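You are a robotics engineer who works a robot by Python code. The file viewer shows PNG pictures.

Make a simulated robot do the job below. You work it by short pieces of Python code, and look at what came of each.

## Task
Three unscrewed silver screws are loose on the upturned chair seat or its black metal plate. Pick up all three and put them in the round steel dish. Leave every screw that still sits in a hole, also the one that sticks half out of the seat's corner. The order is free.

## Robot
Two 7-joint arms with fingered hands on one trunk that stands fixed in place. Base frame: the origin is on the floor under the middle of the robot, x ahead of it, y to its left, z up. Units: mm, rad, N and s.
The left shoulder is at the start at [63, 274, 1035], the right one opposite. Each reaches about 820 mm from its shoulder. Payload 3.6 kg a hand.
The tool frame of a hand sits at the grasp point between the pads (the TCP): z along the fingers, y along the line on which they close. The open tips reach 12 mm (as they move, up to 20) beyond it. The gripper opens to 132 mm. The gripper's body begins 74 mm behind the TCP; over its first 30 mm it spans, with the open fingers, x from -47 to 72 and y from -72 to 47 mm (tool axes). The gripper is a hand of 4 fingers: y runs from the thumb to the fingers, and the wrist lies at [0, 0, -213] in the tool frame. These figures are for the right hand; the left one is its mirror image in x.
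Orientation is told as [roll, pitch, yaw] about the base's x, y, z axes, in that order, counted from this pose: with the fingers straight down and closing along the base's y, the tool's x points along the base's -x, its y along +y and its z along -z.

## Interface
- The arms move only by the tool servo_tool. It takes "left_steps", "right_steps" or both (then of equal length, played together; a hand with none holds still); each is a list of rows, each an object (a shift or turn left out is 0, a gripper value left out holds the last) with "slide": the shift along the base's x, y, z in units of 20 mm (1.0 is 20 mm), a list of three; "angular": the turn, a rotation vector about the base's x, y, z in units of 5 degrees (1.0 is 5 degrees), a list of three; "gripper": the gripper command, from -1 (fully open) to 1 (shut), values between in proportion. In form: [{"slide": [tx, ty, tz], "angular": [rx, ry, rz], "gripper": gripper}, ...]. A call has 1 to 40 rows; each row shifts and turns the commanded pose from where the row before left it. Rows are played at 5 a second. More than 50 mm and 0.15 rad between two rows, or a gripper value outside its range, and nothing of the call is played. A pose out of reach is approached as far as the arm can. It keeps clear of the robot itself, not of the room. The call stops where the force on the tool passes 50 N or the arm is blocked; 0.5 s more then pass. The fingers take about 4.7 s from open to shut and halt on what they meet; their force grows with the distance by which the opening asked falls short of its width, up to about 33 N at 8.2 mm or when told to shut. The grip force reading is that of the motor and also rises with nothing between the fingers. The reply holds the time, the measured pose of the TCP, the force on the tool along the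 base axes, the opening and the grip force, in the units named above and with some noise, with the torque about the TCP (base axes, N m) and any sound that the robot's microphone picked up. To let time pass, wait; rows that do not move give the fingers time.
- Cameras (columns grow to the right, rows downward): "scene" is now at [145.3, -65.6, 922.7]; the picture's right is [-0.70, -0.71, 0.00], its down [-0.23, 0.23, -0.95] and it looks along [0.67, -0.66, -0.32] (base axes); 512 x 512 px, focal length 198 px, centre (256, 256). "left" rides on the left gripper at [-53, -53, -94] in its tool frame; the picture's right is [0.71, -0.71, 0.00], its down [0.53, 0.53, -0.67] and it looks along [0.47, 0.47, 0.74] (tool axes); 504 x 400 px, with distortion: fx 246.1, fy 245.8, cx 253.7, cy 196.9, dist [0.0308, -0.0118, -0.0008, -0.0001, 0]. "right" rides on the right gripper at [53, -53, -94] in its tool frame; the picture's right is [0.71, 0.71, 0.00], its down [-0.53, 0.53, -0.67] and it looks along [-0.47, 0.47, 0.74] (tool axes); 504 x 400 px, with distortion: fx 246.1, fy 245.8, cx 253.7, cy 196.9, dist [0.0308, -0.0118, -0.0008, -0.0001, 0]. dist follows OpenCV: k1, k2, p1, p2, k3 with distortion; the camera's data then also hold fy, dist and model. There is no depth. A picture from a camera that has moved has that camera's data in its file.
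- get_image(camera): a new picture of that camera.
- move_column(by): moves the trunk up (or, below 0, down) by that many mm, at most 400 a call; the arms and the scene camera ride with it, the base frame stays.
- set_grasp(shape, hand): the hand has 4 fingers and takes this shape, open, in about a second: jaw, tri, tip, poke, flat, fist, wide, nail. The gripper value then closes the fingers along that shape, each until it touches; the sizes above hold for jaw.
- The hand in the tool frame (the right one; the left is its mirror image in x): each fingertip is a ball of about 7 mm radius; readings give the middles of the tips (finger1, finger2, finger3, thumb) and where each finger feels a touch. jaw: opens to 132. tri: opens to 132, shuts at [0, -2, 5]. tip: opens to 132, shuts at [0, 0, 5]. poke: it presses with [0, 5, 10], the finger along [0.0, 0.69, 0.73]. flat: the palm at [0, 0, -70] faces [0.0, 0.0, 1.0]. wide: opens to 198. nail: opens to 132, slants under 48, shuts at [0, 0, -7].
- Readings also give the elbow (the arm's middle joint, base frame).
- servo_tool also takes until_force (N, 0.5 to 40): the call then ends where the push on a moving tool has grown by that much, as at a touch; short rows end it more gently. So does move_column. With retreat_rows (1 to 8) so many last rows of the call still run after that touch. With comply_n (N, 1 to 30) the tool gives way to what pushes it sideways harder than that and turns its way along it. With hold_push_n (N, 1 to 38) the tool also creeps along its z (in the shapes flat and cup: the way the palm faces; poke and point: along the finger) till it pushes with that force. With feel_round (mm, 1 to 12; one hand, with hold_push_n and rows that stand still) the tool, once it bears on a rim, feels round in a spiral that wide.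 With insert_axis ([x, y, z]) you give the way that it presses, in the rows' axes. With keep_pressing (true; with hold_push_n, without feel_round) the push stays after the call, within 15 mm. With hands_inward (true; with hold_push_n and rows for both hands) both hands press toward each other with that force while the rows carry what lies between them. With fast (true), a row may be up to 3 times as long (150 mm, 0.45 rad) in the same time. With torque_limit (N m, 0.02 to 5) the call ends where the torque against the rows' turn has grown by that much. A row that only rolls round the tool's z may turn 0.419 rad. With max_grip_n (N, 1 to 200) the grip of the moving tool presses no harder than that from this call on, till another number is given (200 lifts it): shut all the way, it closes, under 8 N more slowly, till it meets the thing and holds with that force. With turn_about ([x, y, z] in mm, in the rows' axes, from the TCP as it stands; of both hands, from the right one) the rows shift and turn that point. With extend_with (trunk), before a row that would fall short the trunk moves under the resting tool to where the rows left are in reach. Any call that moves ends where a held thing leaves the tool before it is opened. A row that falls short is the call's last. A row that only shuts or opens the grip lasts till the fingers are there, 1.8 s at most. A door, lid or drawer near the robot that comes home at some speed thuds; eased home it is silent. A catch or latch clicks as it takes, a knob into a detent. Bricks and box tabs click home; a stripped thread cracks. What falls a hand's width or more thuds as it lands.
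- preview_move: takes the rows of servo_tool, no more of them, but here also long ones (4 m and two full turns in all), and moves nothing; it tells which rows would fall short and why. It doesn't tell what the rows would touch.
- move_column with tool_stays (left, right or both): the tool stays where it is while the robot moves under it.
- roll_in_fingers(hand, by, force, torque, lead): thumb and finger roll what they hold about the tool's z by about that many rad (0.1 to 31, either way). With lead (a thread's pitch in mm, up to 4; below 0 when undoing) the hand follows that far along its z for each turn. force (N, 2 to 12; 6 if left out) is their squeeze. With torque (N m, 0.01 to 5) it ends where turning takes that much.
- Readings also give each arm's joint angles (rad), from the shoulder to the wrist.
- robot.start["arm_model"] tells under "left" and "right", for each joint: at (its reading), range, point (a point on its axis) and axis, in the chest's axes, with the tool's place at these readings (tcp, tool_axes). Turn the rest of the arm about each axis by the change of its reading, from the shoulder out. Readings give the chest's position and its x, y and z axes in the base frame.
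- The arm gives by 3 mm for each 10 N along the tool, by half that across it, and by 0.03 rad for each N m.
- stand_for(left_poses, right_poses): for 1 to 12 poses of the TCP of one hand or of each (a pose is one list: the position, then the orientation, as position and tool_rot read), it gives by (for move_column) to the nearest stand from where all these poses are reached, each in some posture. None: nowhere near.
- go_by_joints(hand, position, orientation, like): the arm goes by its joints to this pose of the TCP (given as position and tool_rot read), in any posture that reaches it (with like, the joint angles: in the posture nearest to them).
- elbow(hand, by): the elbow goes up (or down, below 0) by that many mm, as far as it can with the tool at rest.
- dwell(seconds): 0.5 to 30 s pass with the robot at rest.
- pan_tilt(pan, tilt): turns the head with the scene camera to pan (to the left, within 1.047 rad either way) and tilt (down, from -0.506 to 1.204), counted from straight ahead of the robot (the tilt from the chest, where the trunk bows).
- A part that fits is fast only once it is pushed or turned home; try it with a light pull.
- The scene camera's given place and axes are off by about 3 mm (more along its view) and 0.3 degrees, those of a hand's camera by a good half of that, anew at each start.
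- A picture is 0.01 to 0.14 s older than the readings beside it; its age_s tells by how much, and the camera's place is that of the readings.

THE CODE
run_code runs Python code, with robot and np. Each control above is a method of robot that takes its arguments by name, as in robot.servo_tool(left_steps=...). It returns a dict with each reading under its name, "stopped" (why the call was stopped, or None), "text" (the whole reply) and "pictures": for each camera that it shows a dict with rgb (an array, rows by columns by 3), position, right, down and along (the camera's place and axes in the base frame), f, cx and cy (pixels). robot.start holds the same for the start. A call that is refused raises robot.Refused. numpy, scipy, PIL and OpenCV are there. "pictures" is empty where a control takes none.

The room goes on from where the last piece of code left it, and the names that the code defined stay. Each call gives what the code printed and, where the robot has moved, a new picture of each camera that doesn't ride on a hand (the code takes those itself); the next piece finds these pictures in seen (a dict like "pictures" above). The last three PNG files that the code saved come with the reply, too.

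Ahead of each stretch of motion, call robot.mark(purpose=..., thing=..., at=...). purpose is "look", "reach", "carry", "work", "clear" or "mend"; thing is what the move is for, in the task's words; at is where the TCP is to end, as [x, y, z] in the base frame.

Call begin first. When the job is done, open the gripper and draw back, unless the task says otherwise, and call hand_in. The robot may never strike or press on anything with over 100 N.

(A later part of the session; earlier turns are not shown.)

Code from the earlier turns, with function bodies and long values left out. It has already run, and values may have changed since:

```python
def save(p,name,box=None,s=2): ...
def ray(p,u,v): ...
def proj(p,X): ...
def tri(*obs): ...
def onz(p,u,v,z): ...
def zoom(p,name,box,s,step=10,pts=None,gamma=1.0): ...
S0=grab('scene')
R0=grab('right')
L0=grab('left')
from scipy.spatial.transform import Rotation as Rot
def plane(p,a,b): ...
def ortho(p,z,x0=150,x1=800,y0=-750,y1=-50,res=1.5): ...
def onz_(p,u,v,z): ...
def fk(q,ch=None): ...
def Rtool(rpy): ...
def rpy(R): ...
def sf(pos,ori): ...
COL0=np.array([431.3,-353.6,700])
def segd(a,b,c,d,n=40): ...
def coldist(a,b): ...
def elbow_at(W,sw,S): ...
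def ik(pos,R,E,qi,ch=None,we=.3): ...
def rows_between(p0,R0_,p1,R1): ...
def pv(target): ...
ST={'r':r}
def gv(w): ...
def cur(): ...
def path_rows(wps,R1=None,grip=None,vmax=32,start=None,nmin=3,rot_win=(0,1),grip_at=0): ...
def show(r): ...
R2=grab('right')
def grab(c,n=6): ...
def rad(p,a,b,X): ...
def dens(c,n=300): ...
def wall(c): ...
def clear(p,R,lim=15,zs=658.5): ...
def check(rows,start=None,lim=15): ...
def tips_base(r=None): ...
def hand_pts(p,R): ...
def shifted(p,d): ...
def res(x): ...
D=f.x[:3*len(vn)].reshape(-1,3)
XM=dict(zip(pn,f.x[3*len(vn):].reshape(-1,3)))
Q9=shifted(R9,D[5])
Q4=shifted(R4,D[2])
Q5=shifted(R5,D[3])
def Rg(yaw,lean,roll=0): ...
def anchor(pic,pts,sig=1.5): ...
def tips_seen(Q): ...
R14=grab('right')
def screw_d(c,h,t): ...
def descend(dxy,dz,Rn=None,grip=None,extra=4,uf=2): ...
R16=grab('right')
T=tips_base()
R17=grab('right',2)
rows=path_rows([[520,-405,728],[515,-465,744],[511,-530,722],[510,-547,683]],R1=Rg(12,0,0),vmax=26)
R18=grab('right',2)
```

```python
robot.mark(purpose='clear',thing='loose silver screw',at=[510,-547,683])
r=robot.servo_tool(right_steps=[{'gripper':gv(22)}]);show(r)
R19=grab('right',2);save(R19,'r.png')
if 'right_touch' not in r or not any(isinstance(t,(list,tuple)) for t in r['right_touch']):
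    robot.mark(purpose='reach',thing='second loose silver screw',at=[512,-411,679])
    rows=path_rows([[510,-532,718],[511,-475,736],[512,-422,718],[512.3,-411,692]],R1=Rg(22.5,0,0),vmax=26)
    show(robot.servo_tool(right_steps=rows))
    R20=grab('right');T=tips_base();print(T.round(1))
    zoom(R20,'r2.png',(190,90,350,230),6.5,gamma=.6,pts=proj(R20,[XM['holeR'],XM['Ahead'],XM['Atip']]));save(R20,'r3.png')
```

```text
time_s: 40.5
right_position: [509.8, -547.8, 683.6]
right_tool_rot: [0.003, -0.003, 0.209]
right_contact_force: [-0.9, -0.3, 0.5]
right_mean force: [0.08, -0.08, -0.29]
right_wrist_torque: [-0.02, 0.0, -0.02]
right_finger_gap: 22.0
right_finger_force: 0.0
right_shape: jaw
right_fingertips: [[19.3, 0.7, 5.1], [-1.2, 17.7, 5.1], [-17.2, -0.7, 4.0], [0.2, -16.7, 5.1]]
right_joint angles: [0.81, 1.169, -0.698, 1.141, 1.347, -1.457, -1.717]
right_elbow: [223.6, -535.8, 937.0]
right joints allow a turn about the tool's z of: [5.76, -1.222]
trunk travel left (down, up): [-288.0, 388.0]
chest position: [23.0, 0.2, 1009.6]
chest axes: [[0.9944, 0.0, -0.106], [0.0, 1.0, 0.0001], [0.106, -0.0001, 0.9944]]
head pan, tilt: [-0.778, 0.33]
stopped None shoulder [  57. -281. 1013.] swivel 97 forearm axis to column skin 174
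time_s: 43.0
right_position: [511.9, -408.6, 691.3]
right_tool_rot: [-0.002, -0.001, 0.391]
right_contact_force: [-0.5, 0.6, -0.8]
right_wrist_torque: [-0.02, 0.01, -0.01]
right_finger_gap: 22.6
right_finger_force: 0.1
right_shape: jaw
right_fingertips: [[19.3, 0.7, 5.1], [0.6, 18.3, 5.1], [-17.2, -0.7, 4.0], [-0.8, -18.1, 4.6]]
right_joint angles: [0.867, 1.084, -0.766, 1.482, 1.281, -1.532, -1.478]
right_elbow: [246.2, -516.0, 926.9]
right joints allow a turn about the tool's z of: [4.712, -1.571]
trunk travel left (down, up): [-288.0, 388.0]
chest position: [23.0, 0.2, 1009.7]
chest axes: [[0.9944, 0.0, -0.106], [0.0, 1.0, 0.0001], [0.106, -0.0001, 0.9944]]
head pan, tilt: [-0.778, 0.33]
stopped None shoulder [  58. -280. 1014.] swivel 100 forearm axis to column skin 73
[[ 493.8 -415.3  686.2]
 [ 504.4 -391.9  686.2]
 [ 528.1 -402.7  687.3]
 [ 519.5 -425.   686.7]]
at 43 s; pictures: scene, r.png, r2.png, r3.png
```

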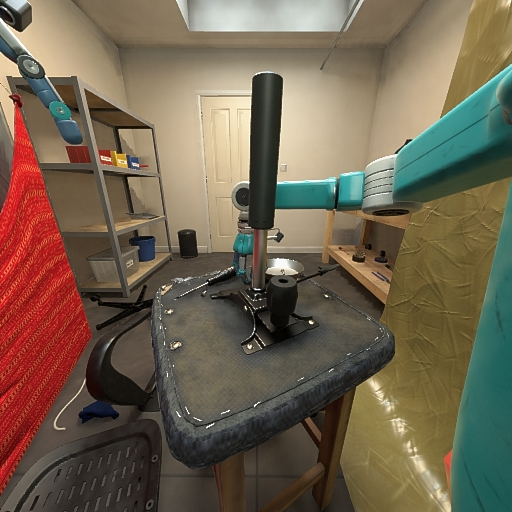

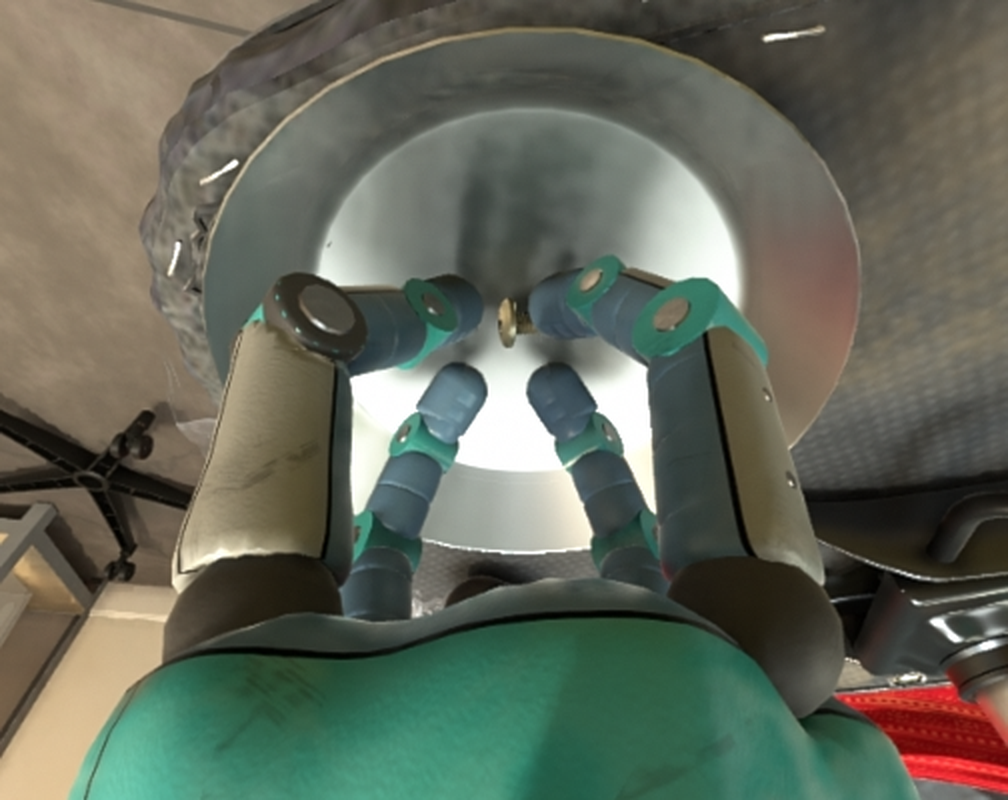

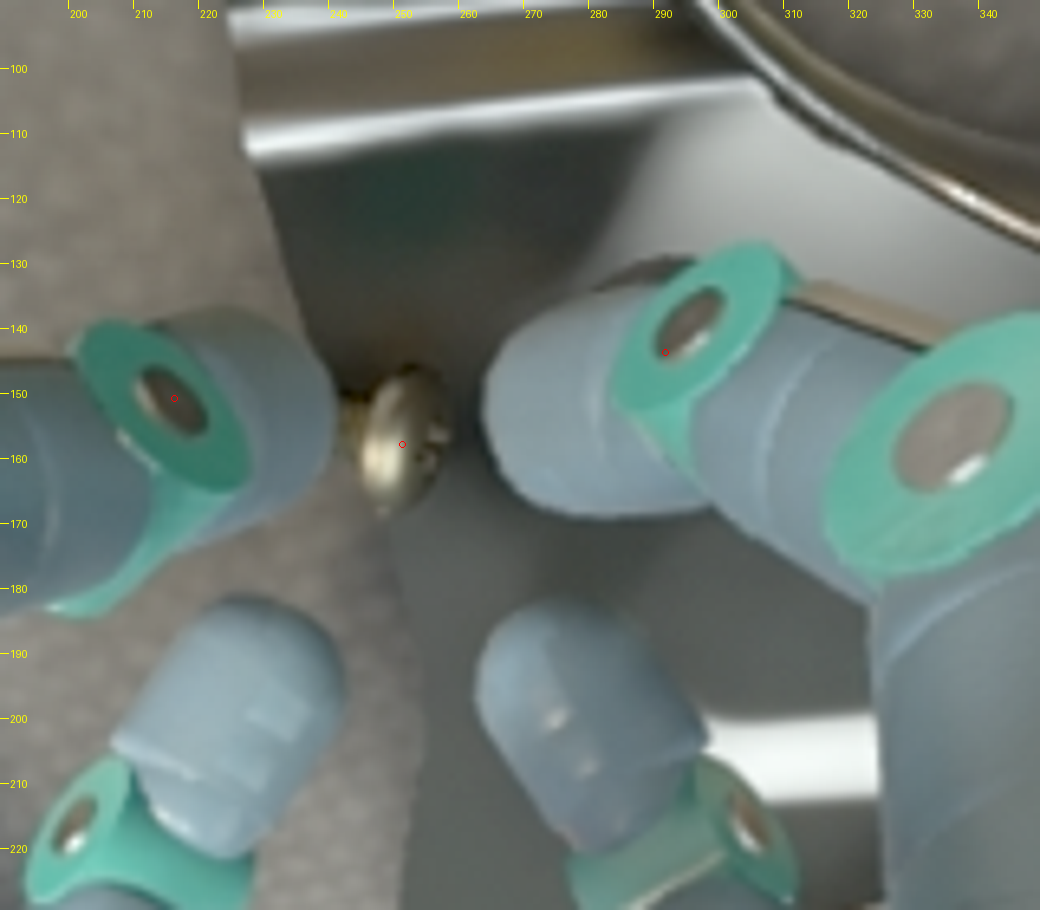

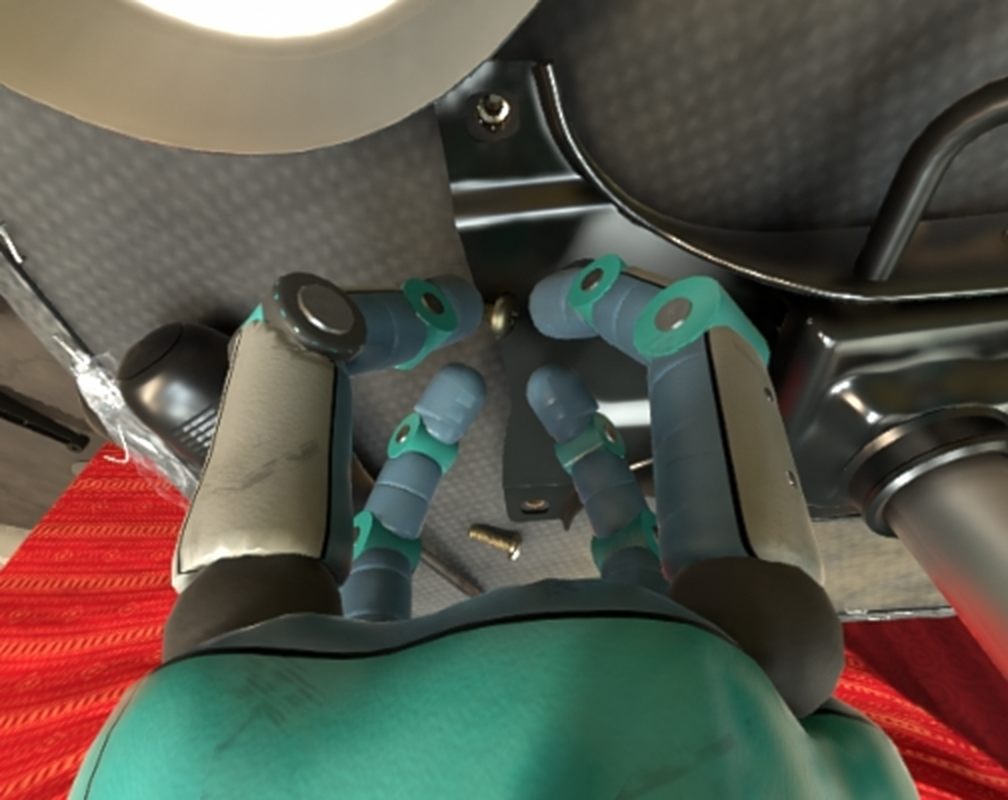

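```python
Q=anchor(R20,[(XM['Ahead'],(251.7,157.3)),(XM['tabL'],(267,252)),(XM['Chead'],(258,270.5)),(XM['Ctip'],(235.5,265.5))]);Q20=Q
T=tips_seen(Q);print(T.round(1),T.mean(0).round(1))
h=onz(Q,251.7,157.3,671.5);print(h)
e=h[:2]+np.array([.92,-.38])*1.0-T.mean(0)[:2];print(e)
descend(e,T.mean(0)[2]-674.2)
R21=grab('right');T=tips_base();print(T.round(1))
zoom(R21,'r2.png',(190,90,330,230),7,gamma=.6)
```

```text
anchor shift [-0.3 -1.   2.6] max res 2.6
[[ 493.5 -418.1  689.2]
 [ 504.1 -394.7  689.2]
 [ 527.8 -405.5  690.4]
 [ 519.3 -427.8  689.8]] [ 511.2 -411.5  689.6]
[ 511.9 -410.8  671.5]
[1.65849853 0.34232187]
time_s: 45.9
right_position: [512.5, -410.0, 679.0]
right_tool_rot: [-0.002, -0.001, 0.391]
right_contact_force: [0.5, -0.6, 1.3]
right_wrist_torque: [0.0, 0.01, 0.03]
right_finger_gap: 22.9
right_finger_force: 0.0
right_shape: jaw
right_fingertips: [[19.3, 0.7, 5.1], [-0.2, 16.4, 4.9], [-17.2, -0.7, 4.0], [-0.8, -18.1, 4.6]]
right_touch: [[17.0, 0.2, 13.0], [1.4, 16.1, 13.1], -, -]
right_joint angles: [0.855, 1.066, -0.775, 1.461, 1.265, -1.51, -1.487]
right_elbow: [242.1, -514.8, 921.4]
right joints allow a turn about the tool's z of: [4.887, -1.396]
trunk travel left (down, up): [-288.0, 388.0]
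chest position: [22.9, 0.3, 1009.7]
chest axes: [[0.9944, 0.0, -0.1059], [0.0, 1.0, 0.0], [0.1059, 0.0, 0.9944]]
head pan, tilt: [-0.778, 0.33]
stopped in row 12 (right hand): the force on the tool changed by as much as was asked; the commanded pose now lies on the row's line, as far along as the tool got
stopped stopped in row 12 (right hand): the force on the tool changed by as much as was asked; the commanded pose now lies on the row's line, as far along as the tool got shoulder [  58. -280. 1014.] swivel 100 forearm axis to column skin 71
[[ 494.4 -416.7  673.9]
 [ 506.4 -394.8  674.1]
 [ 528.7 -404.1  675. ]
 [ 520.1 -426.4  674.4]]
at 46 s; pictures: scene, r2.png
```

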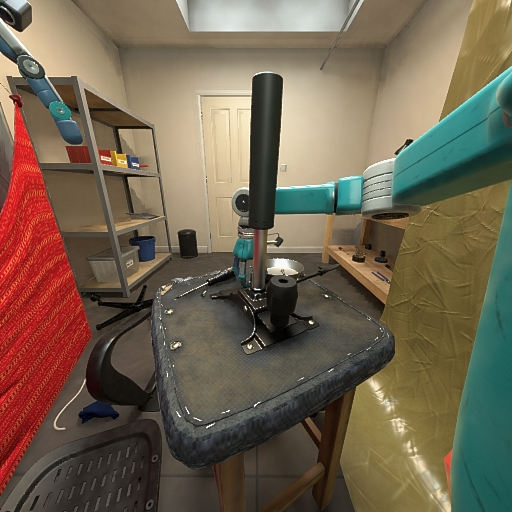

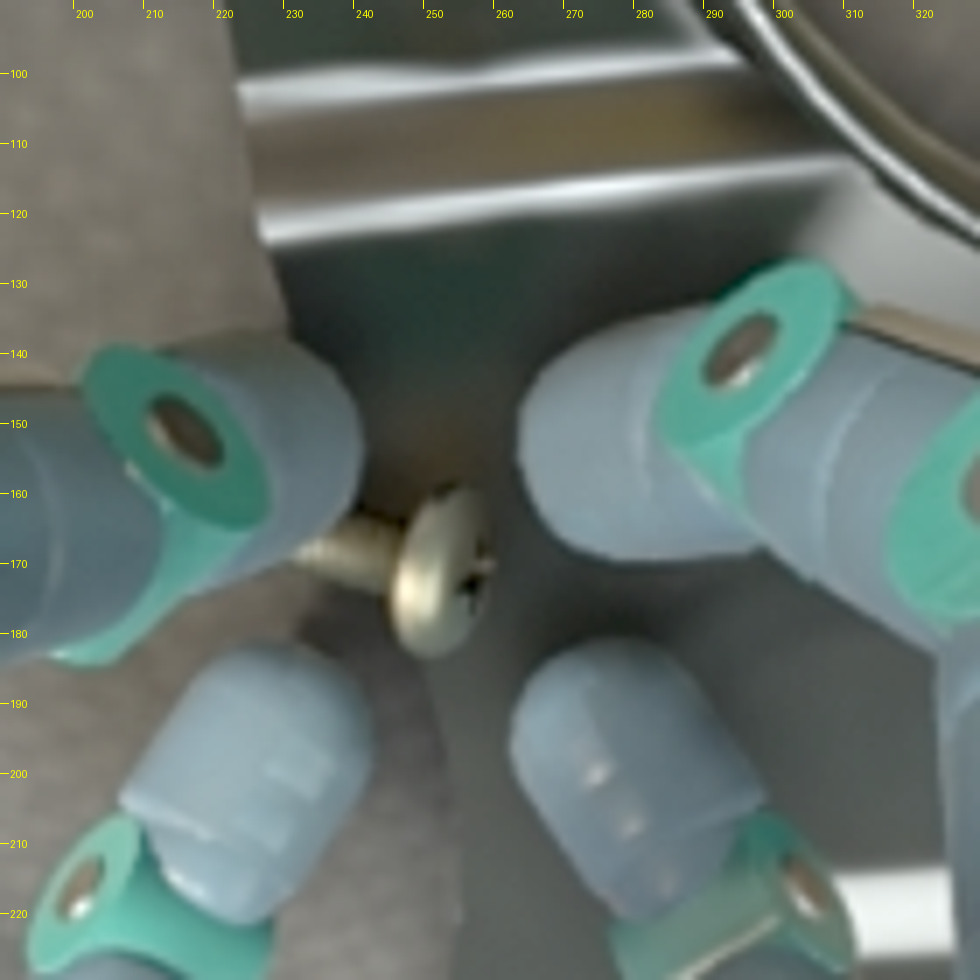

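```python
r=robot.servo_tool(right_steps=[{'gripper':1},{'gripper':1}],max_grip_n=4);show(r)
R22=grab('right',2);zoom(R22,'r.png',(190,90,330,230),7,gamma=.6)
print(repr(r.get('right_touch')))
def ntouch(r):
    t=r.get('right_touch')
    if t is None: return 0
    if isinstance(t,str): return t.count('[')-1
    return sum(isinstance(x,(list,tuple)) for x in t)
if ntouch(r)>=3 and r['right_finger_gap']>3:
    robot.mark(purpose='carry',thing='second loose silver screw',at=[522,-527,682])
    show(robot.servo_tool(right_steps=[{'slide':[0,0,d/20]} for d in (4,8,8)]))
    R23=grab('right',2);zoom(R23,'r2.png',(190,90,330,230),7,gamma=.6)
```

```text
time_s: 47.2
right_position: [512.1, -410.3, 679.1]
right_tool_rot: [-0.004, 0.001, 0.391]
right_contact_force: [-0.3, 0.5, 0.8]
right_mean force: [-0.51, 0.13, 2.11]
right_wrist_torque: [0.03, -0.02, -0.02]
right_finger_gap: 6.3
right_finger_force: 3.9
right_shape: jaw
right_fingertips: [[9.3, -0.7, 5.2], [0.3, 8.1, 4.8], [-8.6, -0.8, 5.7], [-0.4, -9.5, 4.8]]
right_touch: [[4.7, -1.3, 7.5], [-1.1, 4.1, 5.3], [-4.6, 0.2, 5.5], [1.0, -5.3, 4.4]]
right_joint angles: [0.855, 1.068, -0.775, 1.463, 1.265, -1.51, -1.487]
right_elbow: [242.1, -514.8, 921.4]
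right joints allow a turn about the tool's z of: [4.887, -1.396]
trunk travel left (down, up): [-288.0, 388.0]
chest position: [22.8, 0.4, 1009.6]
chest axes: [[0.9944, 0.0, -0.1058], [0.0, 1.0, -0.0001], [0.1058, 0.0001, 0.9944]]
head pan, tilt: [-0.778, 0.33]
stopped None shoulder [  58. -280. 1014.] swivel 100 forearm axis to column skin 71
[[4.7, -1.3, 7.5], [-1.1, 4.1, 5.3], [-4.6, 0.2, 5.5], [1.0, -5.3, 4.4]]
time_s: 48.2
right_position: [512.4, -408.0, 698.1]
right_tool_rot: [-0.004, -0.001, 0.39]
right_contact_force: [-0.4, 0.0, -0.2]
right_wrist_torque: [0.02, -0.04, 0.0]
right_finger_gap: 6.4
right_finger_force: 4.0
right_shape: jaw
right_fingertips: [[9.3, -0.7, 5.2], [0.3, 8.1, 4.8], [-8.6, -0.8, 5.7], [-0.4, -9.5, 4.8]]
right_touch: [[3.3, -0.5, 7.1], [-0.7, 3.9, 5.9], [-5.7, -0.4, 6.5], [0.6, -4.4, 6.1]]
right_joint angles: [0.874, 1.091, -0.759, 1.492, 1.288, -1.546, -1.473]
right_elbow: [243.2, -519.0, 928.1]
right joints allow a turn about the tool's z of: [4.712, -1.571]
trunk travel left (down, up): [-288.0, 388.0]
chest position: [22.9, 0.3, 1009.7]
chest axes: [[0.9944, 0.0, -0.1059], [0.0, 1.0, 0.0], [0.1059, 0.0, 0.9944]]
head pan, tilt: [-0.778, 0.33]
stopped None shoulder [  58. -280. 1014.] swivel 101 forearm axis to column skin 73
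at 48 s; pictures: scene, r.png, r2.png
```

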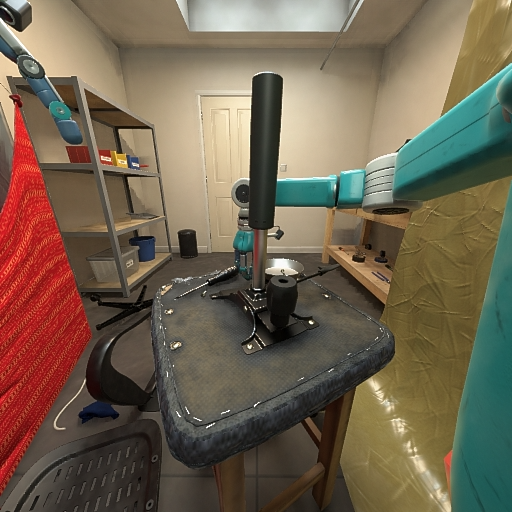

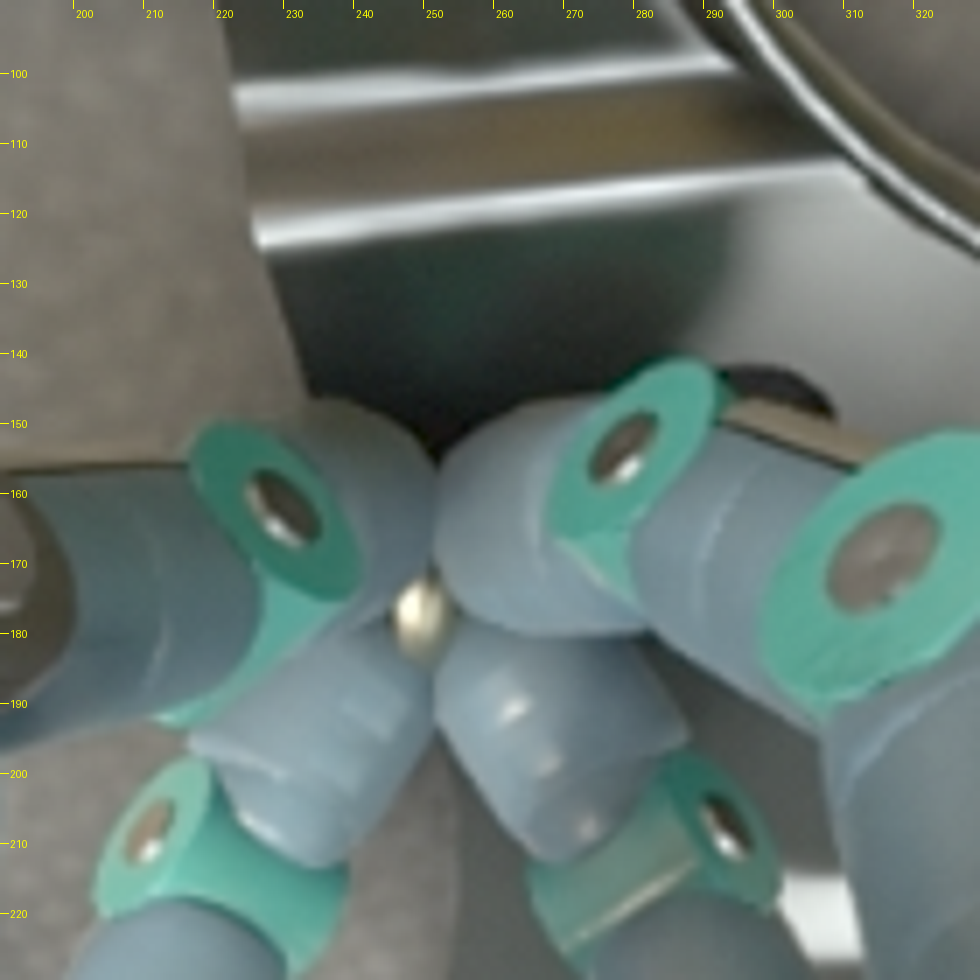

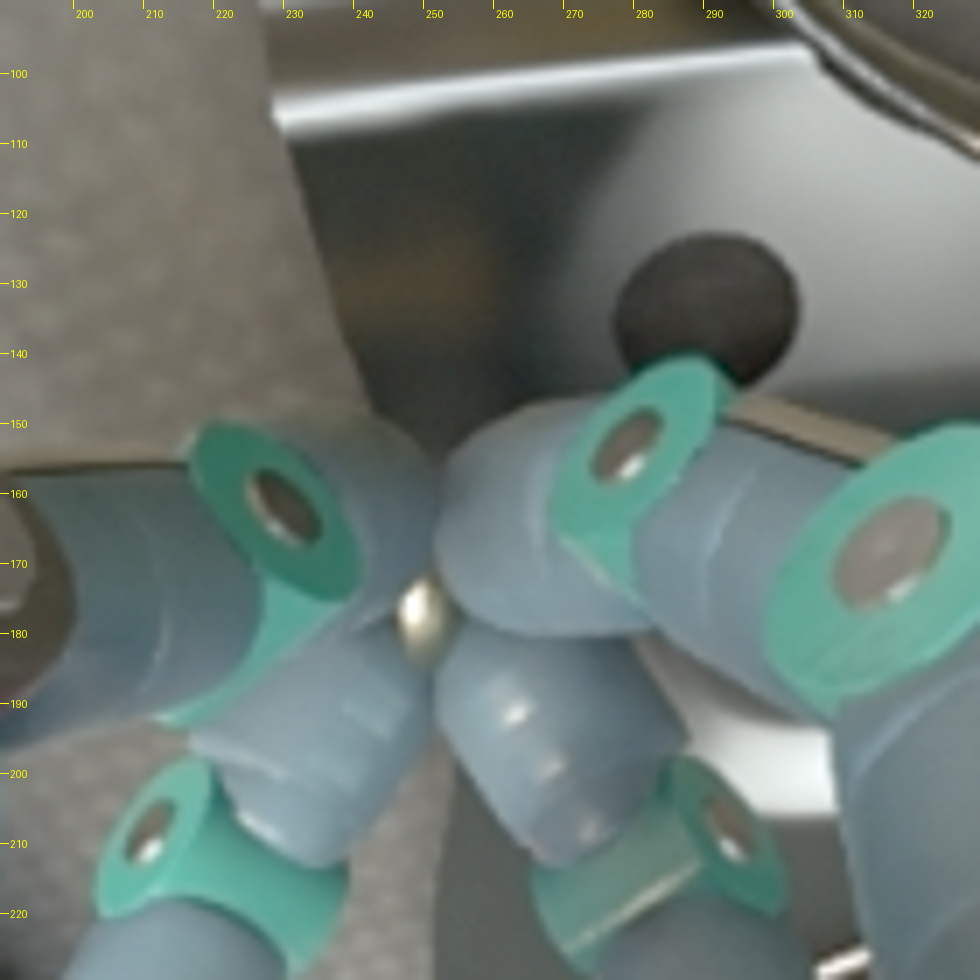

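```python
robot.mark(purpose='carry',thing='second loose silver screw',at=[523,-525,685])
rows=path_rows([[513,-424,728],[518,-470,744],[522,-514,722],[523,-525,685]],R1=Rg(22,0,0),vmax=24)
r=robot.servo_tool(right_steps=rows);show(r)
if r['stopped'] is None and ntouch(r)>=3:
    robot.mark(purpose='clear',thing='second loose silver screw',at=[523,-525,685])
    r=robot.servo_tool(right_steps=[{'gripper':gv(22)}]);show(r)
R24=grab('right',2);save(R24,'r.png');S24=grab('scene');save(S24,'s.png',(200,120,460,320),4)
L24=grab('left');save(L24,'l.png')
```

```text
time_s: 50.7
right_position: [522.4, -525.9, 687.0]
right_tool_rot: [-0.002, -0.001, 0.391]
right_contact_force: [0.0, 0.9, 0.6]
right_wrist_torque: [-0.02, 0.01, 0.04]
right_finger_gap: 6.2
right_finger_force: 4.2
right_shape: jaw
right_fingertips: [[9.3, -0.7, 5.2], [0.2, 8.5, 5.2], [-8.6, -0.8, 5.7], [-0.4, -9.5, 4.8]]
right_touch: [[3.8, -1.3, 6.9], [-2.2, 3.8, 6.2], [-5.5, 0.3, 6.8], [0.1, -4.8, 5.8]]
right_joint angles: [0.855, 1.133, -0.721, 1.138, 1.328, -1.473, -1.861]
right_elbow: [235.4, -526.0, 931.8]
right joints allow a turn about the tool's z of: [5.934, -1.047]
trunk travel left (down, up): [-288.0, 388.0]
chest position: [23.0, 0.2, 1009.7]
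chest axes: [[0.9944, 0.0, -0.106], [0.0, 1.0, 0.0001], [0.106, -0.0001, 0.9944]]
head pan, tilt: [-0.778, 0.33]
stopped None shoulder [  58. -280. 1014.] swivel 98 forearm axis to column skin 158
time_s: 51.9
right_position: [522.4, -525.7, 687.2]
right_tool_rot: [-0.004, -0.001, 0.391]
right_contact_force: [-0.4, 0.8, -0.6]
right_mean force: [-0.28, -0.04, -0.19]
right_wrist_torque: [0.0, 0.0, 0.04]
right_finger_gap: 21.9
right_finger_force: 0.0
right_shape: jaw
right_fingertips: [[16.7, -0.2, 4.8], [0.2, 17.2, 5.4], [-16.7, -0.6, 5.3], [0.1, -17.3, 5.1]]
right_joint angles: [0.855, 1.133, -0.721, 1.14, 1.328, -1.473, -1.861]
right_elbow: [235.4, -526.0, 931.8]
right joints allow a turn about the tool's z of: [5.934, -1.047]
trunk travel left (down, up): [-288.0, 388.0]
chest position: [23.0, 0.2, 1009.7]
chest axes: [[0.9944, 0.0, -0.106], [0.0, 1.0, 0.0001], [0.106, -0.0001, 0.9944]]
head pan, tilt: [-0.778, 0.33]
stopped None shoulder [  58. -280. 1014.] swivel 98 forearm axis to column skin 158
at 52 s; pictures: scene, r.png, s.png, l.png
```

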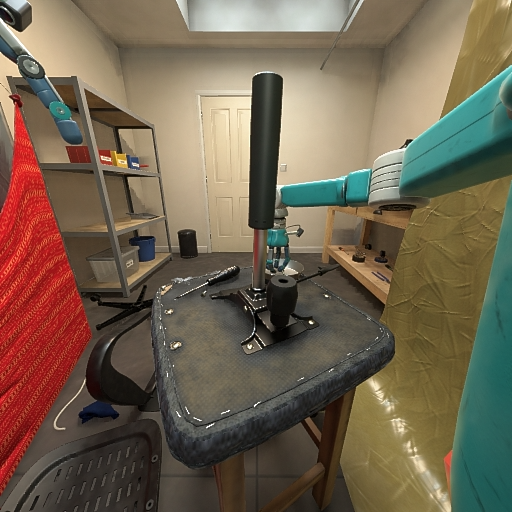

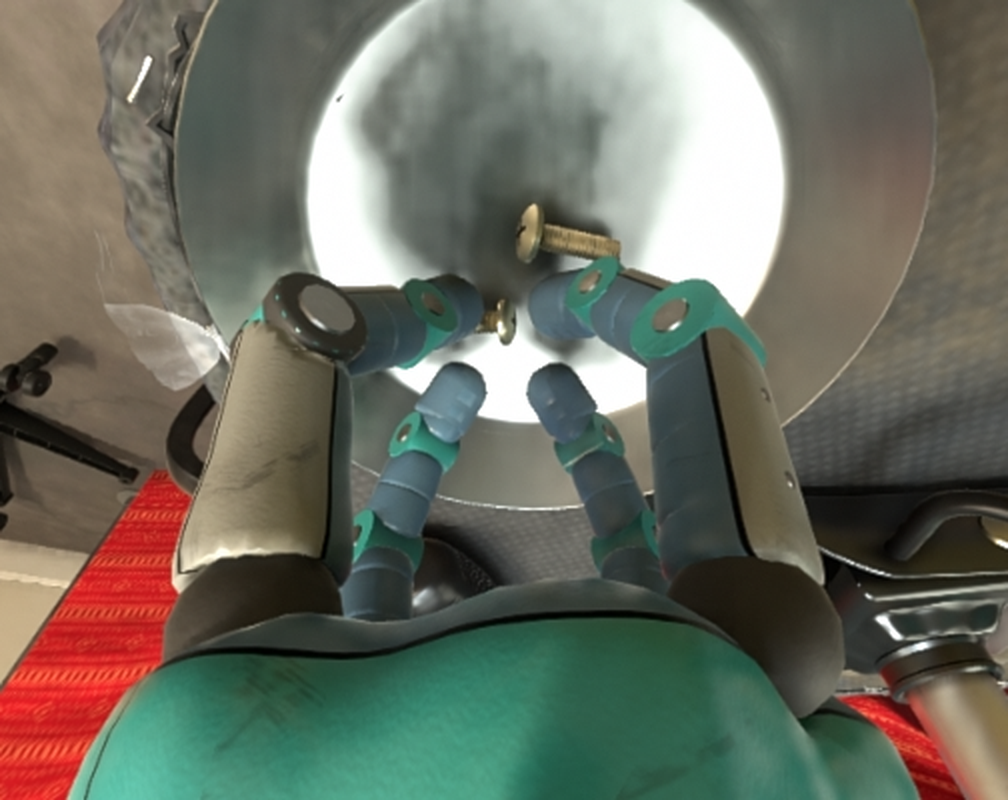

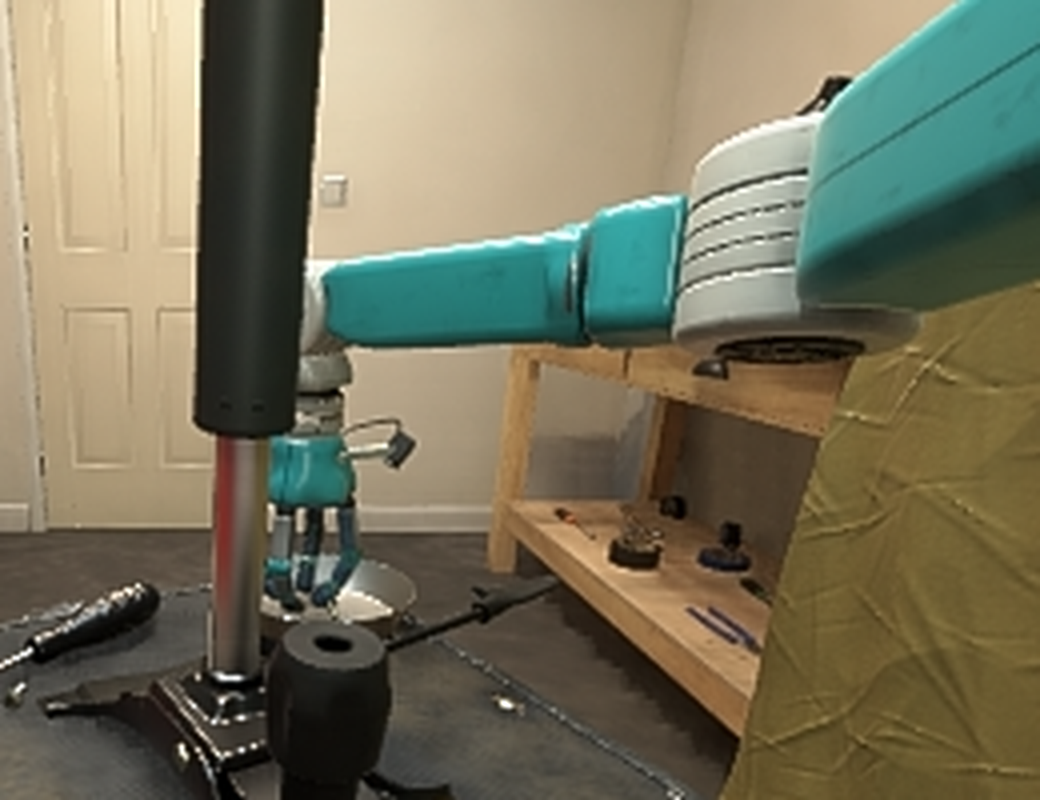

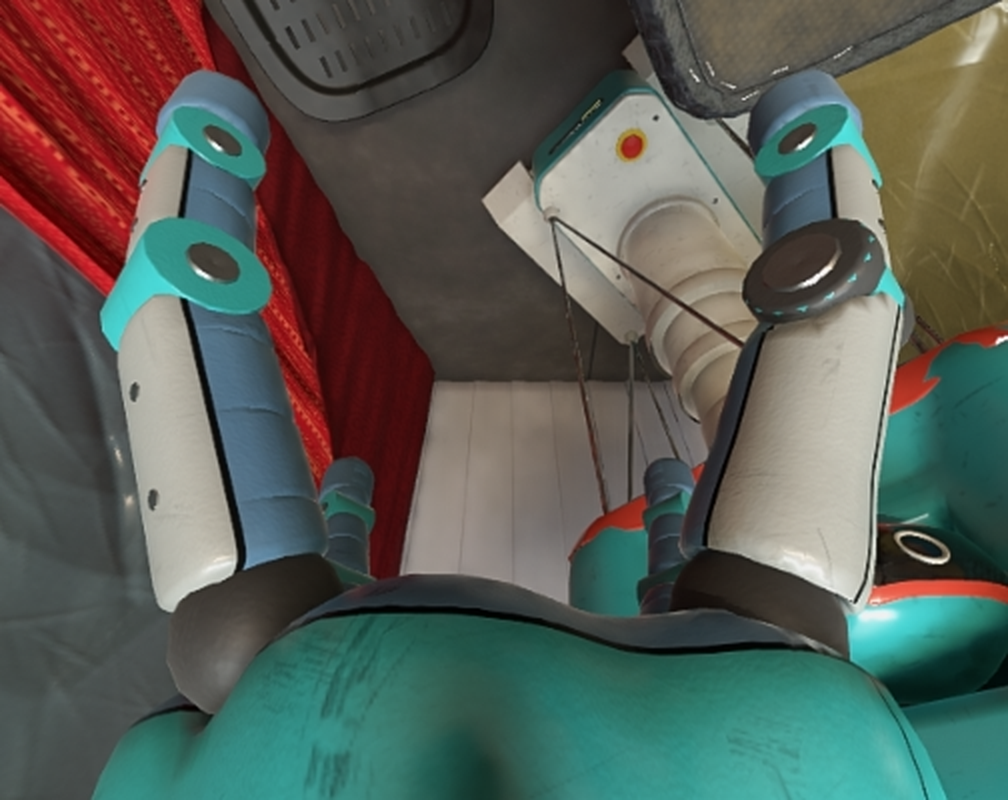

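```python
zoom(Q20,'r.png',(220,235,300,295),12,step=5,gamma=.6)
Q2=shifted(R2,D[1]);Q0=shifted(R0,D[0])
print('Chead',tri((Q2,323.4,212.8),(Q4,262.5,233.3),(Q5,249.8,255.5),(Q9,251.2,249.7),(R20,258,270.5)))
print('Ctip',tri((Q0,185,199.7),(Q2,306,211),(Q4,241,224),(Q5,227,245.5),(Q9,229.5,240),(R20,235.5,265.5)))
print('col check',[ (proj(R20,COL0).round()),proj(R14,COL0).round()])
Ch=np.array([557.7,-289,669.])
for S in ([58,-280,1014],[83,-280,914],[97,-280,864],[107,-280,814]):
  S=np.array(S,float)
  for dirn in (-54,-70):
    o=[]
    for th_ in (10,15,20,25,30):
        a=np.radians(th_);u=np.array([np.cos(np.radians(dirn))*np.sin(a),np.sin(np.radians(dirn))*np.sin(a),np.cos(a)])
        W=Ch+218*u;E=elbow_at(W,np.radians(100),S)
        o.append((th_,None if E is None else round(coldist(E,W)),round(np.linalg.norm(W-S))))
    print(S,dirn,o)
```

```text
Chead (array([ 558.7, -285.5,  661.1]), [0.3, 0.2, 1.0, 0.9, 2.2])
Ctip (array([ 571.5, -306.8,  663.6]), [0.7, 0.5, 0.1, 0.3, 0.6, 0.8])
col check [array([[439., 225.]]), array([[491.,  90.]])]
[  58. -280. 1014.] -54 [(10, 19, 539), (15, 24, 552), (20, 26, 566), (25, 23, 579), (30, 13, 593)]
[  58. -280. 1014.] -70 [(10, 23, 531), (15, 31, 540), (20, 39, 549), (25, 44, 560), (30, 47, 570)]
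[  83. -280.  914.] -54 [(10, 37, 499), (15, 44, 512), (20, 50, 525), (25, 54, 538), (30, 57, 550)]
[  83. -280.  914.] -70 [(10, 38, 491), (15, 48, 499), (20, 57, 508), (25, 65, 517), (30, 72, 527)]
[  97. -280.  864.] -54 [(10, 43, 485), (15, 51, 497), (20, 58, 509), (25, 63, 522), (30, 68, 534)]
[  97. -280.  864.] -70 [(10, 44, 476), (15, 53, 484), (20, 62, 493), (25, 71, 501), (30, 80, 510)]
[ 107. -280.  814.] -54 [(10, 46, 480), (15, 54, 491), (20, 62, 503), (25, 69, 514), (30, 76, 526)]
[ 107. -280.  814.] -70 [(10, 46, 471), (15, 56, 479), (20, 66, 486), (25, 76, 494), (30, 85, 502)]
at 52 s; pictures: r.png
```

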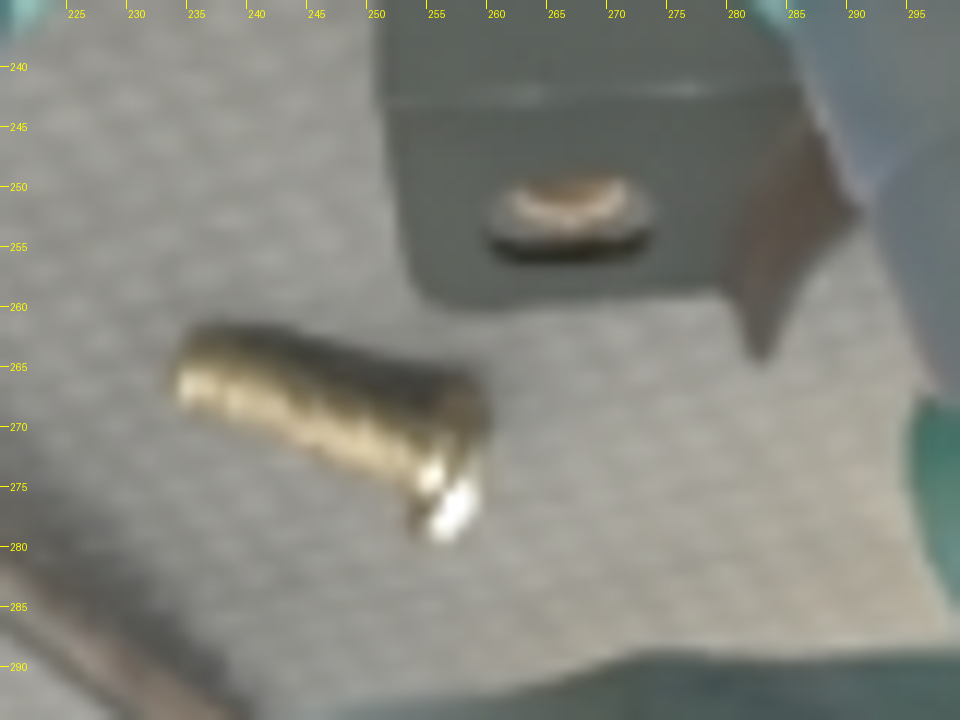

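```python
print('red cloth foot',onz(R0,300,197,0),onz(R0,360,177,0),onz(L0,160,70,0),onz(L0,210,175,0),onz(S0,90,345,0),onz(S0,5,490,0))
robot.mark(purpose='reach',thing='third loose silver screw',at=[558,-290,674])
def Rl(yaw,th_,dirn):
    a=np.radians(dirn);ax=np.array([-np.sin(a),np.cos(a),0])
    return Rot.from_rotvec(ax*np.radians(th_)).as_matrix()@Rg(yaw,0,0)
rows=path_rows([[524,-515,718],[534,-478,738]],R1=Rl(14,5,-55),vmax=18,rot_win=(.2,1))
show(robot.servo_tool(right_steps=rows))
r=robot.move_column(by=-160,tool_stays='right');show(r);print(r['left_position'],r['left_elbow'],r['left_contact_force'])
R25=grab('right');save(R25,'r.png');S25=grab('scene');save(S25,'s.png')
```

```text
red cloth foot [693.6 405.1   0. ] [377.2 518.    0. ] [529.7 387.8   0. ] [ 69.6 658.3   0. ] [1568.5  -20.7    0. ] [969.3 260.    0. ]
time_s: 53.7
right_position: [534.5, -477.9, 737.7]
right_tool_rot: [0.084, 0.035, 0.244]
right_contact_force: [0.1, 0.5, -0.3]
right_wrist_torque: [0.01, 0.01, -0.02]
right_finger_gap: 22.1
right_finger_force: 0.0
right_shape: jaw
right_fingertips: [[16.7, -0.2, 4.8], [-0.2, 17.8, 4.3], [-16.7, -0.6, 5.3], [0.1, -17.3, 5.1]]
right_joint angles: [0.963, 1.1, -0.691, 1.152, 1.388, -1.644, -1.642]
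right_elbow: [253.8, -513.1, 948.9]
right joints allow a turn about the tool's z of: [4.712, -1.222]
trunk travel left (down, up): [-288.0, 388.0]
chest position: [23.1, 0.3, 1009.7]
chest axes: [[0.9944, 0.0, -0.1061], [0.0, 1.0, 0.0], [0.1061, 0.0, 0.9944]]
head pan, tilt: [-0.778, 0.33]
stopped None shoulder [  60. -280. 1016.] swivel 104 forearm axis to column skin 138
time_s: 57.3
right_position: [534.6, -477.5, 737.8]
right_tool_rot: [0.084, 0.035, 0.244]
right_contact_force: [0.1, 0.5, -0.9]
right_wrist_torque: [0.02, 0.02, -0.02]
right_finger_gap: 22.1
right_finger_force: 0.1
right_shape: jaw
right_fingertips: [[16.7, -0.2, 4.8], [-0.2, 17.8, 4.3], [-16.7, -0.6, 5.3], [0.1, -17.3, 5.1]]
right_joint angles: [1.262, 1.356, -0.559, 1.354, 1.564, -1.941, -1.513]
right_elbow: [273.4, -536.1, 858.7]
trunk travel left (down, up): [-128.0, 548.0]
chest position: [59.8, -0.0, 850.9]
chest axes: [[0.9605, 0.0, -0.2782], [0.0, 1.0, 0.0001], [0.2782, -0.0001, 0.9605]]
head pan, tilt: [-0.778, 0.4]
stopped None shoulder [ 101. -278.  854.] swivel 107 forearm axis to column skin 146
[418.4, -23.1, 812.5] [399.6, 257.3, 959.4] [0.1, -0.7, 0.5]
at 57 s; pictures: scene, r.png, s.png
```

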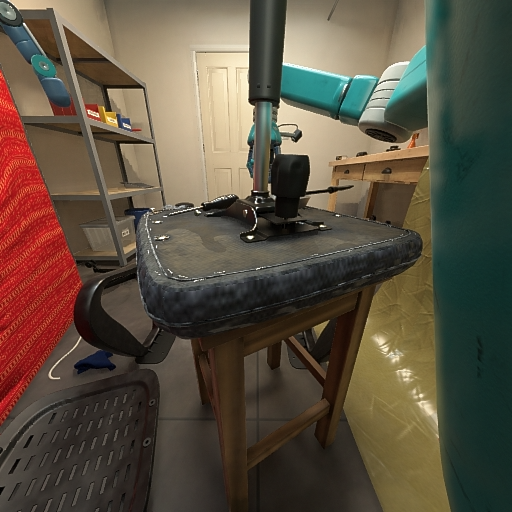

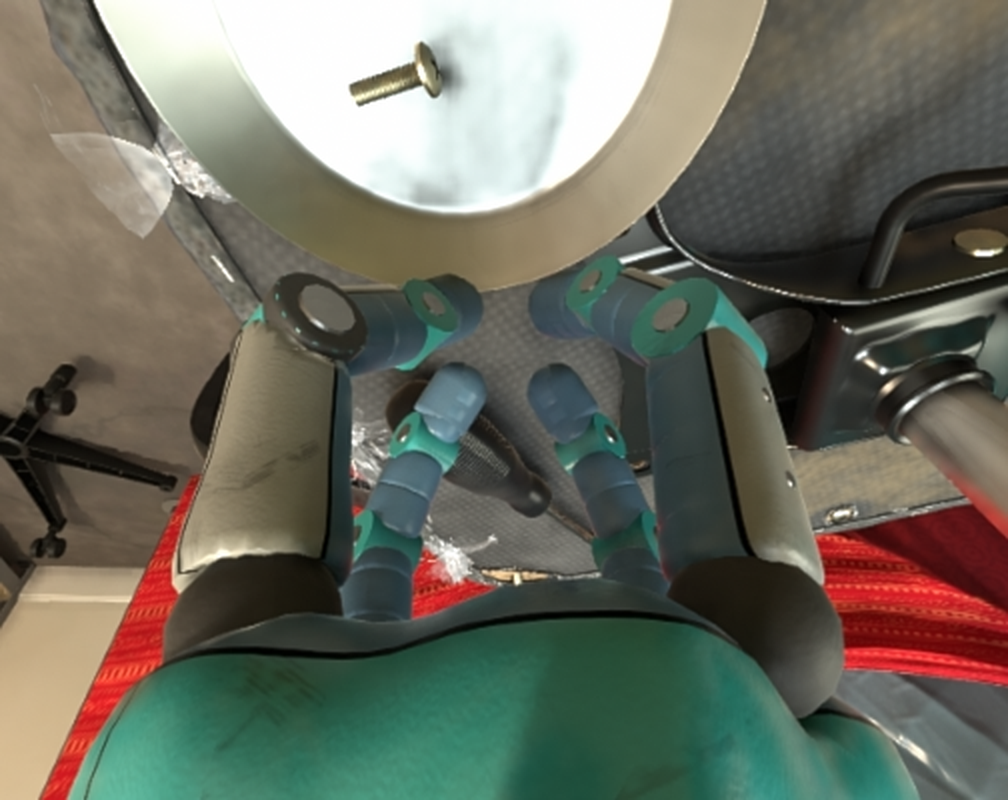

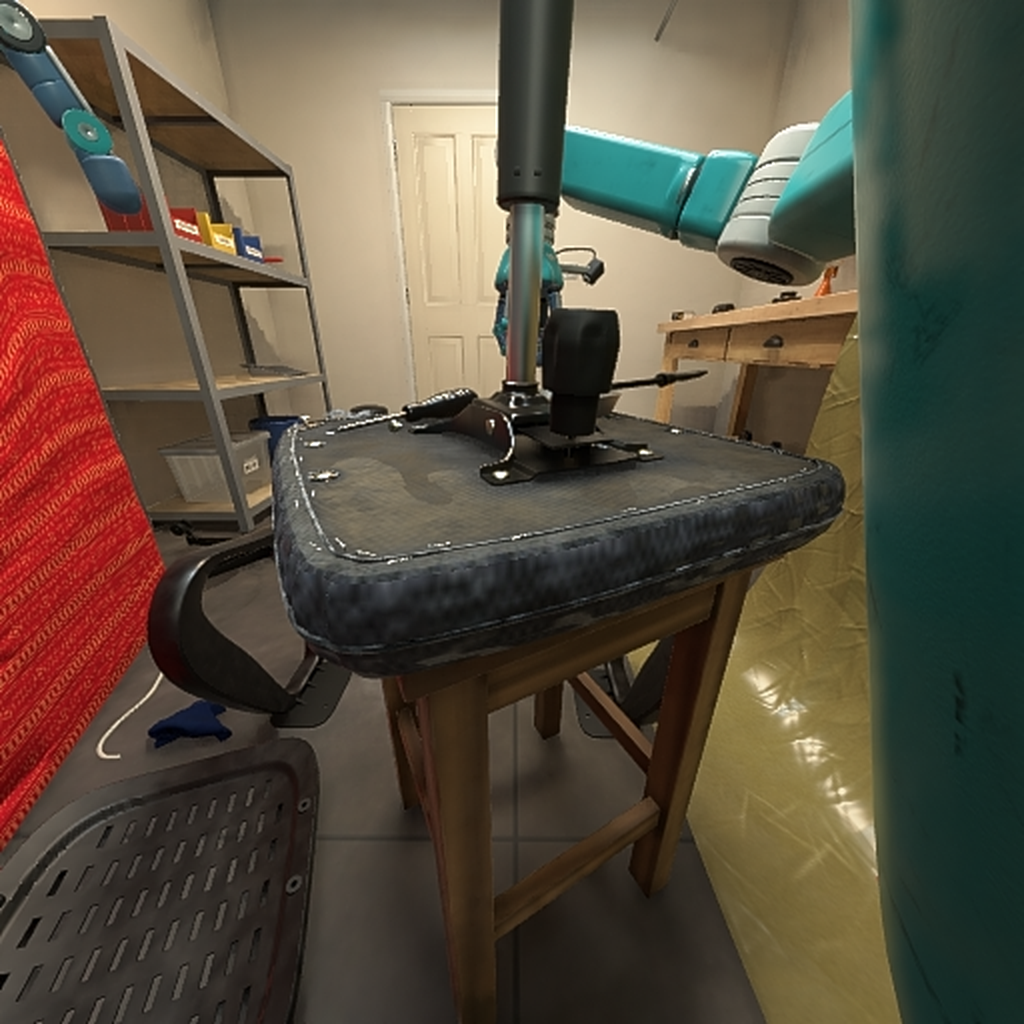

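```python
def armcheck(rows,sw=107):
    p,R=cur();S=fk(np.array(ST['r']['right_joint angles']),ST['ch'])[2][1];q=np.array(ST['r']['right_joint angles']);o=[]
    for row in rows:
        p=p+20*np.array(row.get('slide',[0,0,0]));R=Rot.from_rotvec(np.radians(5*np.array(row.get('angular',[0,0,0])))).as_matrix()@R
        W=p-213*R[:,2];E=elbow_at(W,np.radians(sw),S);q,e=ik(p,R,E,q,ST['ch']);o.append((round(coldist(E,W)),round(float(q[5]),2)))
    return o
RC=Rl(-5,17,-55)
full=path_rows([[549,-395,728],[558,-325,710],[559,-291,690]],R1=RC,vmax=22,rot_win=(0,.7))
for sw in (95,107,120): print(sw,armcheck(full,sw)[::2])
rows=path_rows([[549,-395,728],[557,-318,707]],R1=RC,vmax=20,rot_win=(0,.8))
print(robot.preview_move(right_steps=full)['text'],check(rows))
show(robot.servo_tool(right_steps=rows))
R26=grab('right');save(R26,'r.png');S26=grab('scene');save(S26,'s.png',(140,40,420,260),3.6)
zoom(R26,'r2.png',(200,110,340,250),7,gamma=.6)
```

```text
95 [(145, -1.81), (136, -1.81), (121, -1.81), (103, -1.8), (84, -1.76), (68, -1.72), (59, -1.69)]
107 [(143, -1.94), (134, -1.95), (119, -1.95), (100, -1.93), (81, -1.89), (64, -1.85), (55, -1.83)]
120 [(139, -2.09), (129, -2.09), (113, -2.09), (94, -2.07), (74, -2.03), (58, -2.0), (50, -1.97)]
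every row is in reach
right fingertips at the last pose, as now bent (base frame): [[541.0, -290.0, 687.0], [560.0, -274.0, 688.0], [574.0, -293.0, 681.0], [556.0, -308.0, 680.0]] (array([ 557., -318.,  707.]), {})
time_s: 60.2
right_position: [556.0, -320.5, 706.2]
right_tool_rot: [0.231, 0.188, -0.065]
right_contact_force: [-0.3, 0.0, -0.3]
right_wrist_torque: [-0.02, 0.0, 0.03]
right_finger_gap: 22.1
right_finger_force: 0.0
right_shape: jaw
right_fingertips: [[16.7, -0.2, 4.8], [-0.2, 17.8, 4.3], [-16.7, -0.6, 5.3], [0.1, -17.3, 5.1]]
right_joint angles: [1.47, 1.155, -0.866, 1.375, 1.805, -1.791, -0.888]
right_elbow: [332.5, -489.7, 855.8]
right joints allow a turn about the tool's z of: [4.014, -2.094]
trunk travel left (down, up): [-128.0, 548.0]
chest position: [59.8, 0.0, 849.4]
chest axes: [[0.96, 0.0, -0.2801], [0.0, 1.0, 0.0001], [0.2801, -0.0001, 0.96]]
head pan, tilt: [-0.778, 0.4]
stopped None shoulder [ 103. -277.  856.] swivel 101 forearm axis to column skin 73
at 60 s; pictures: scene, r.png, s.png, r2.png
```

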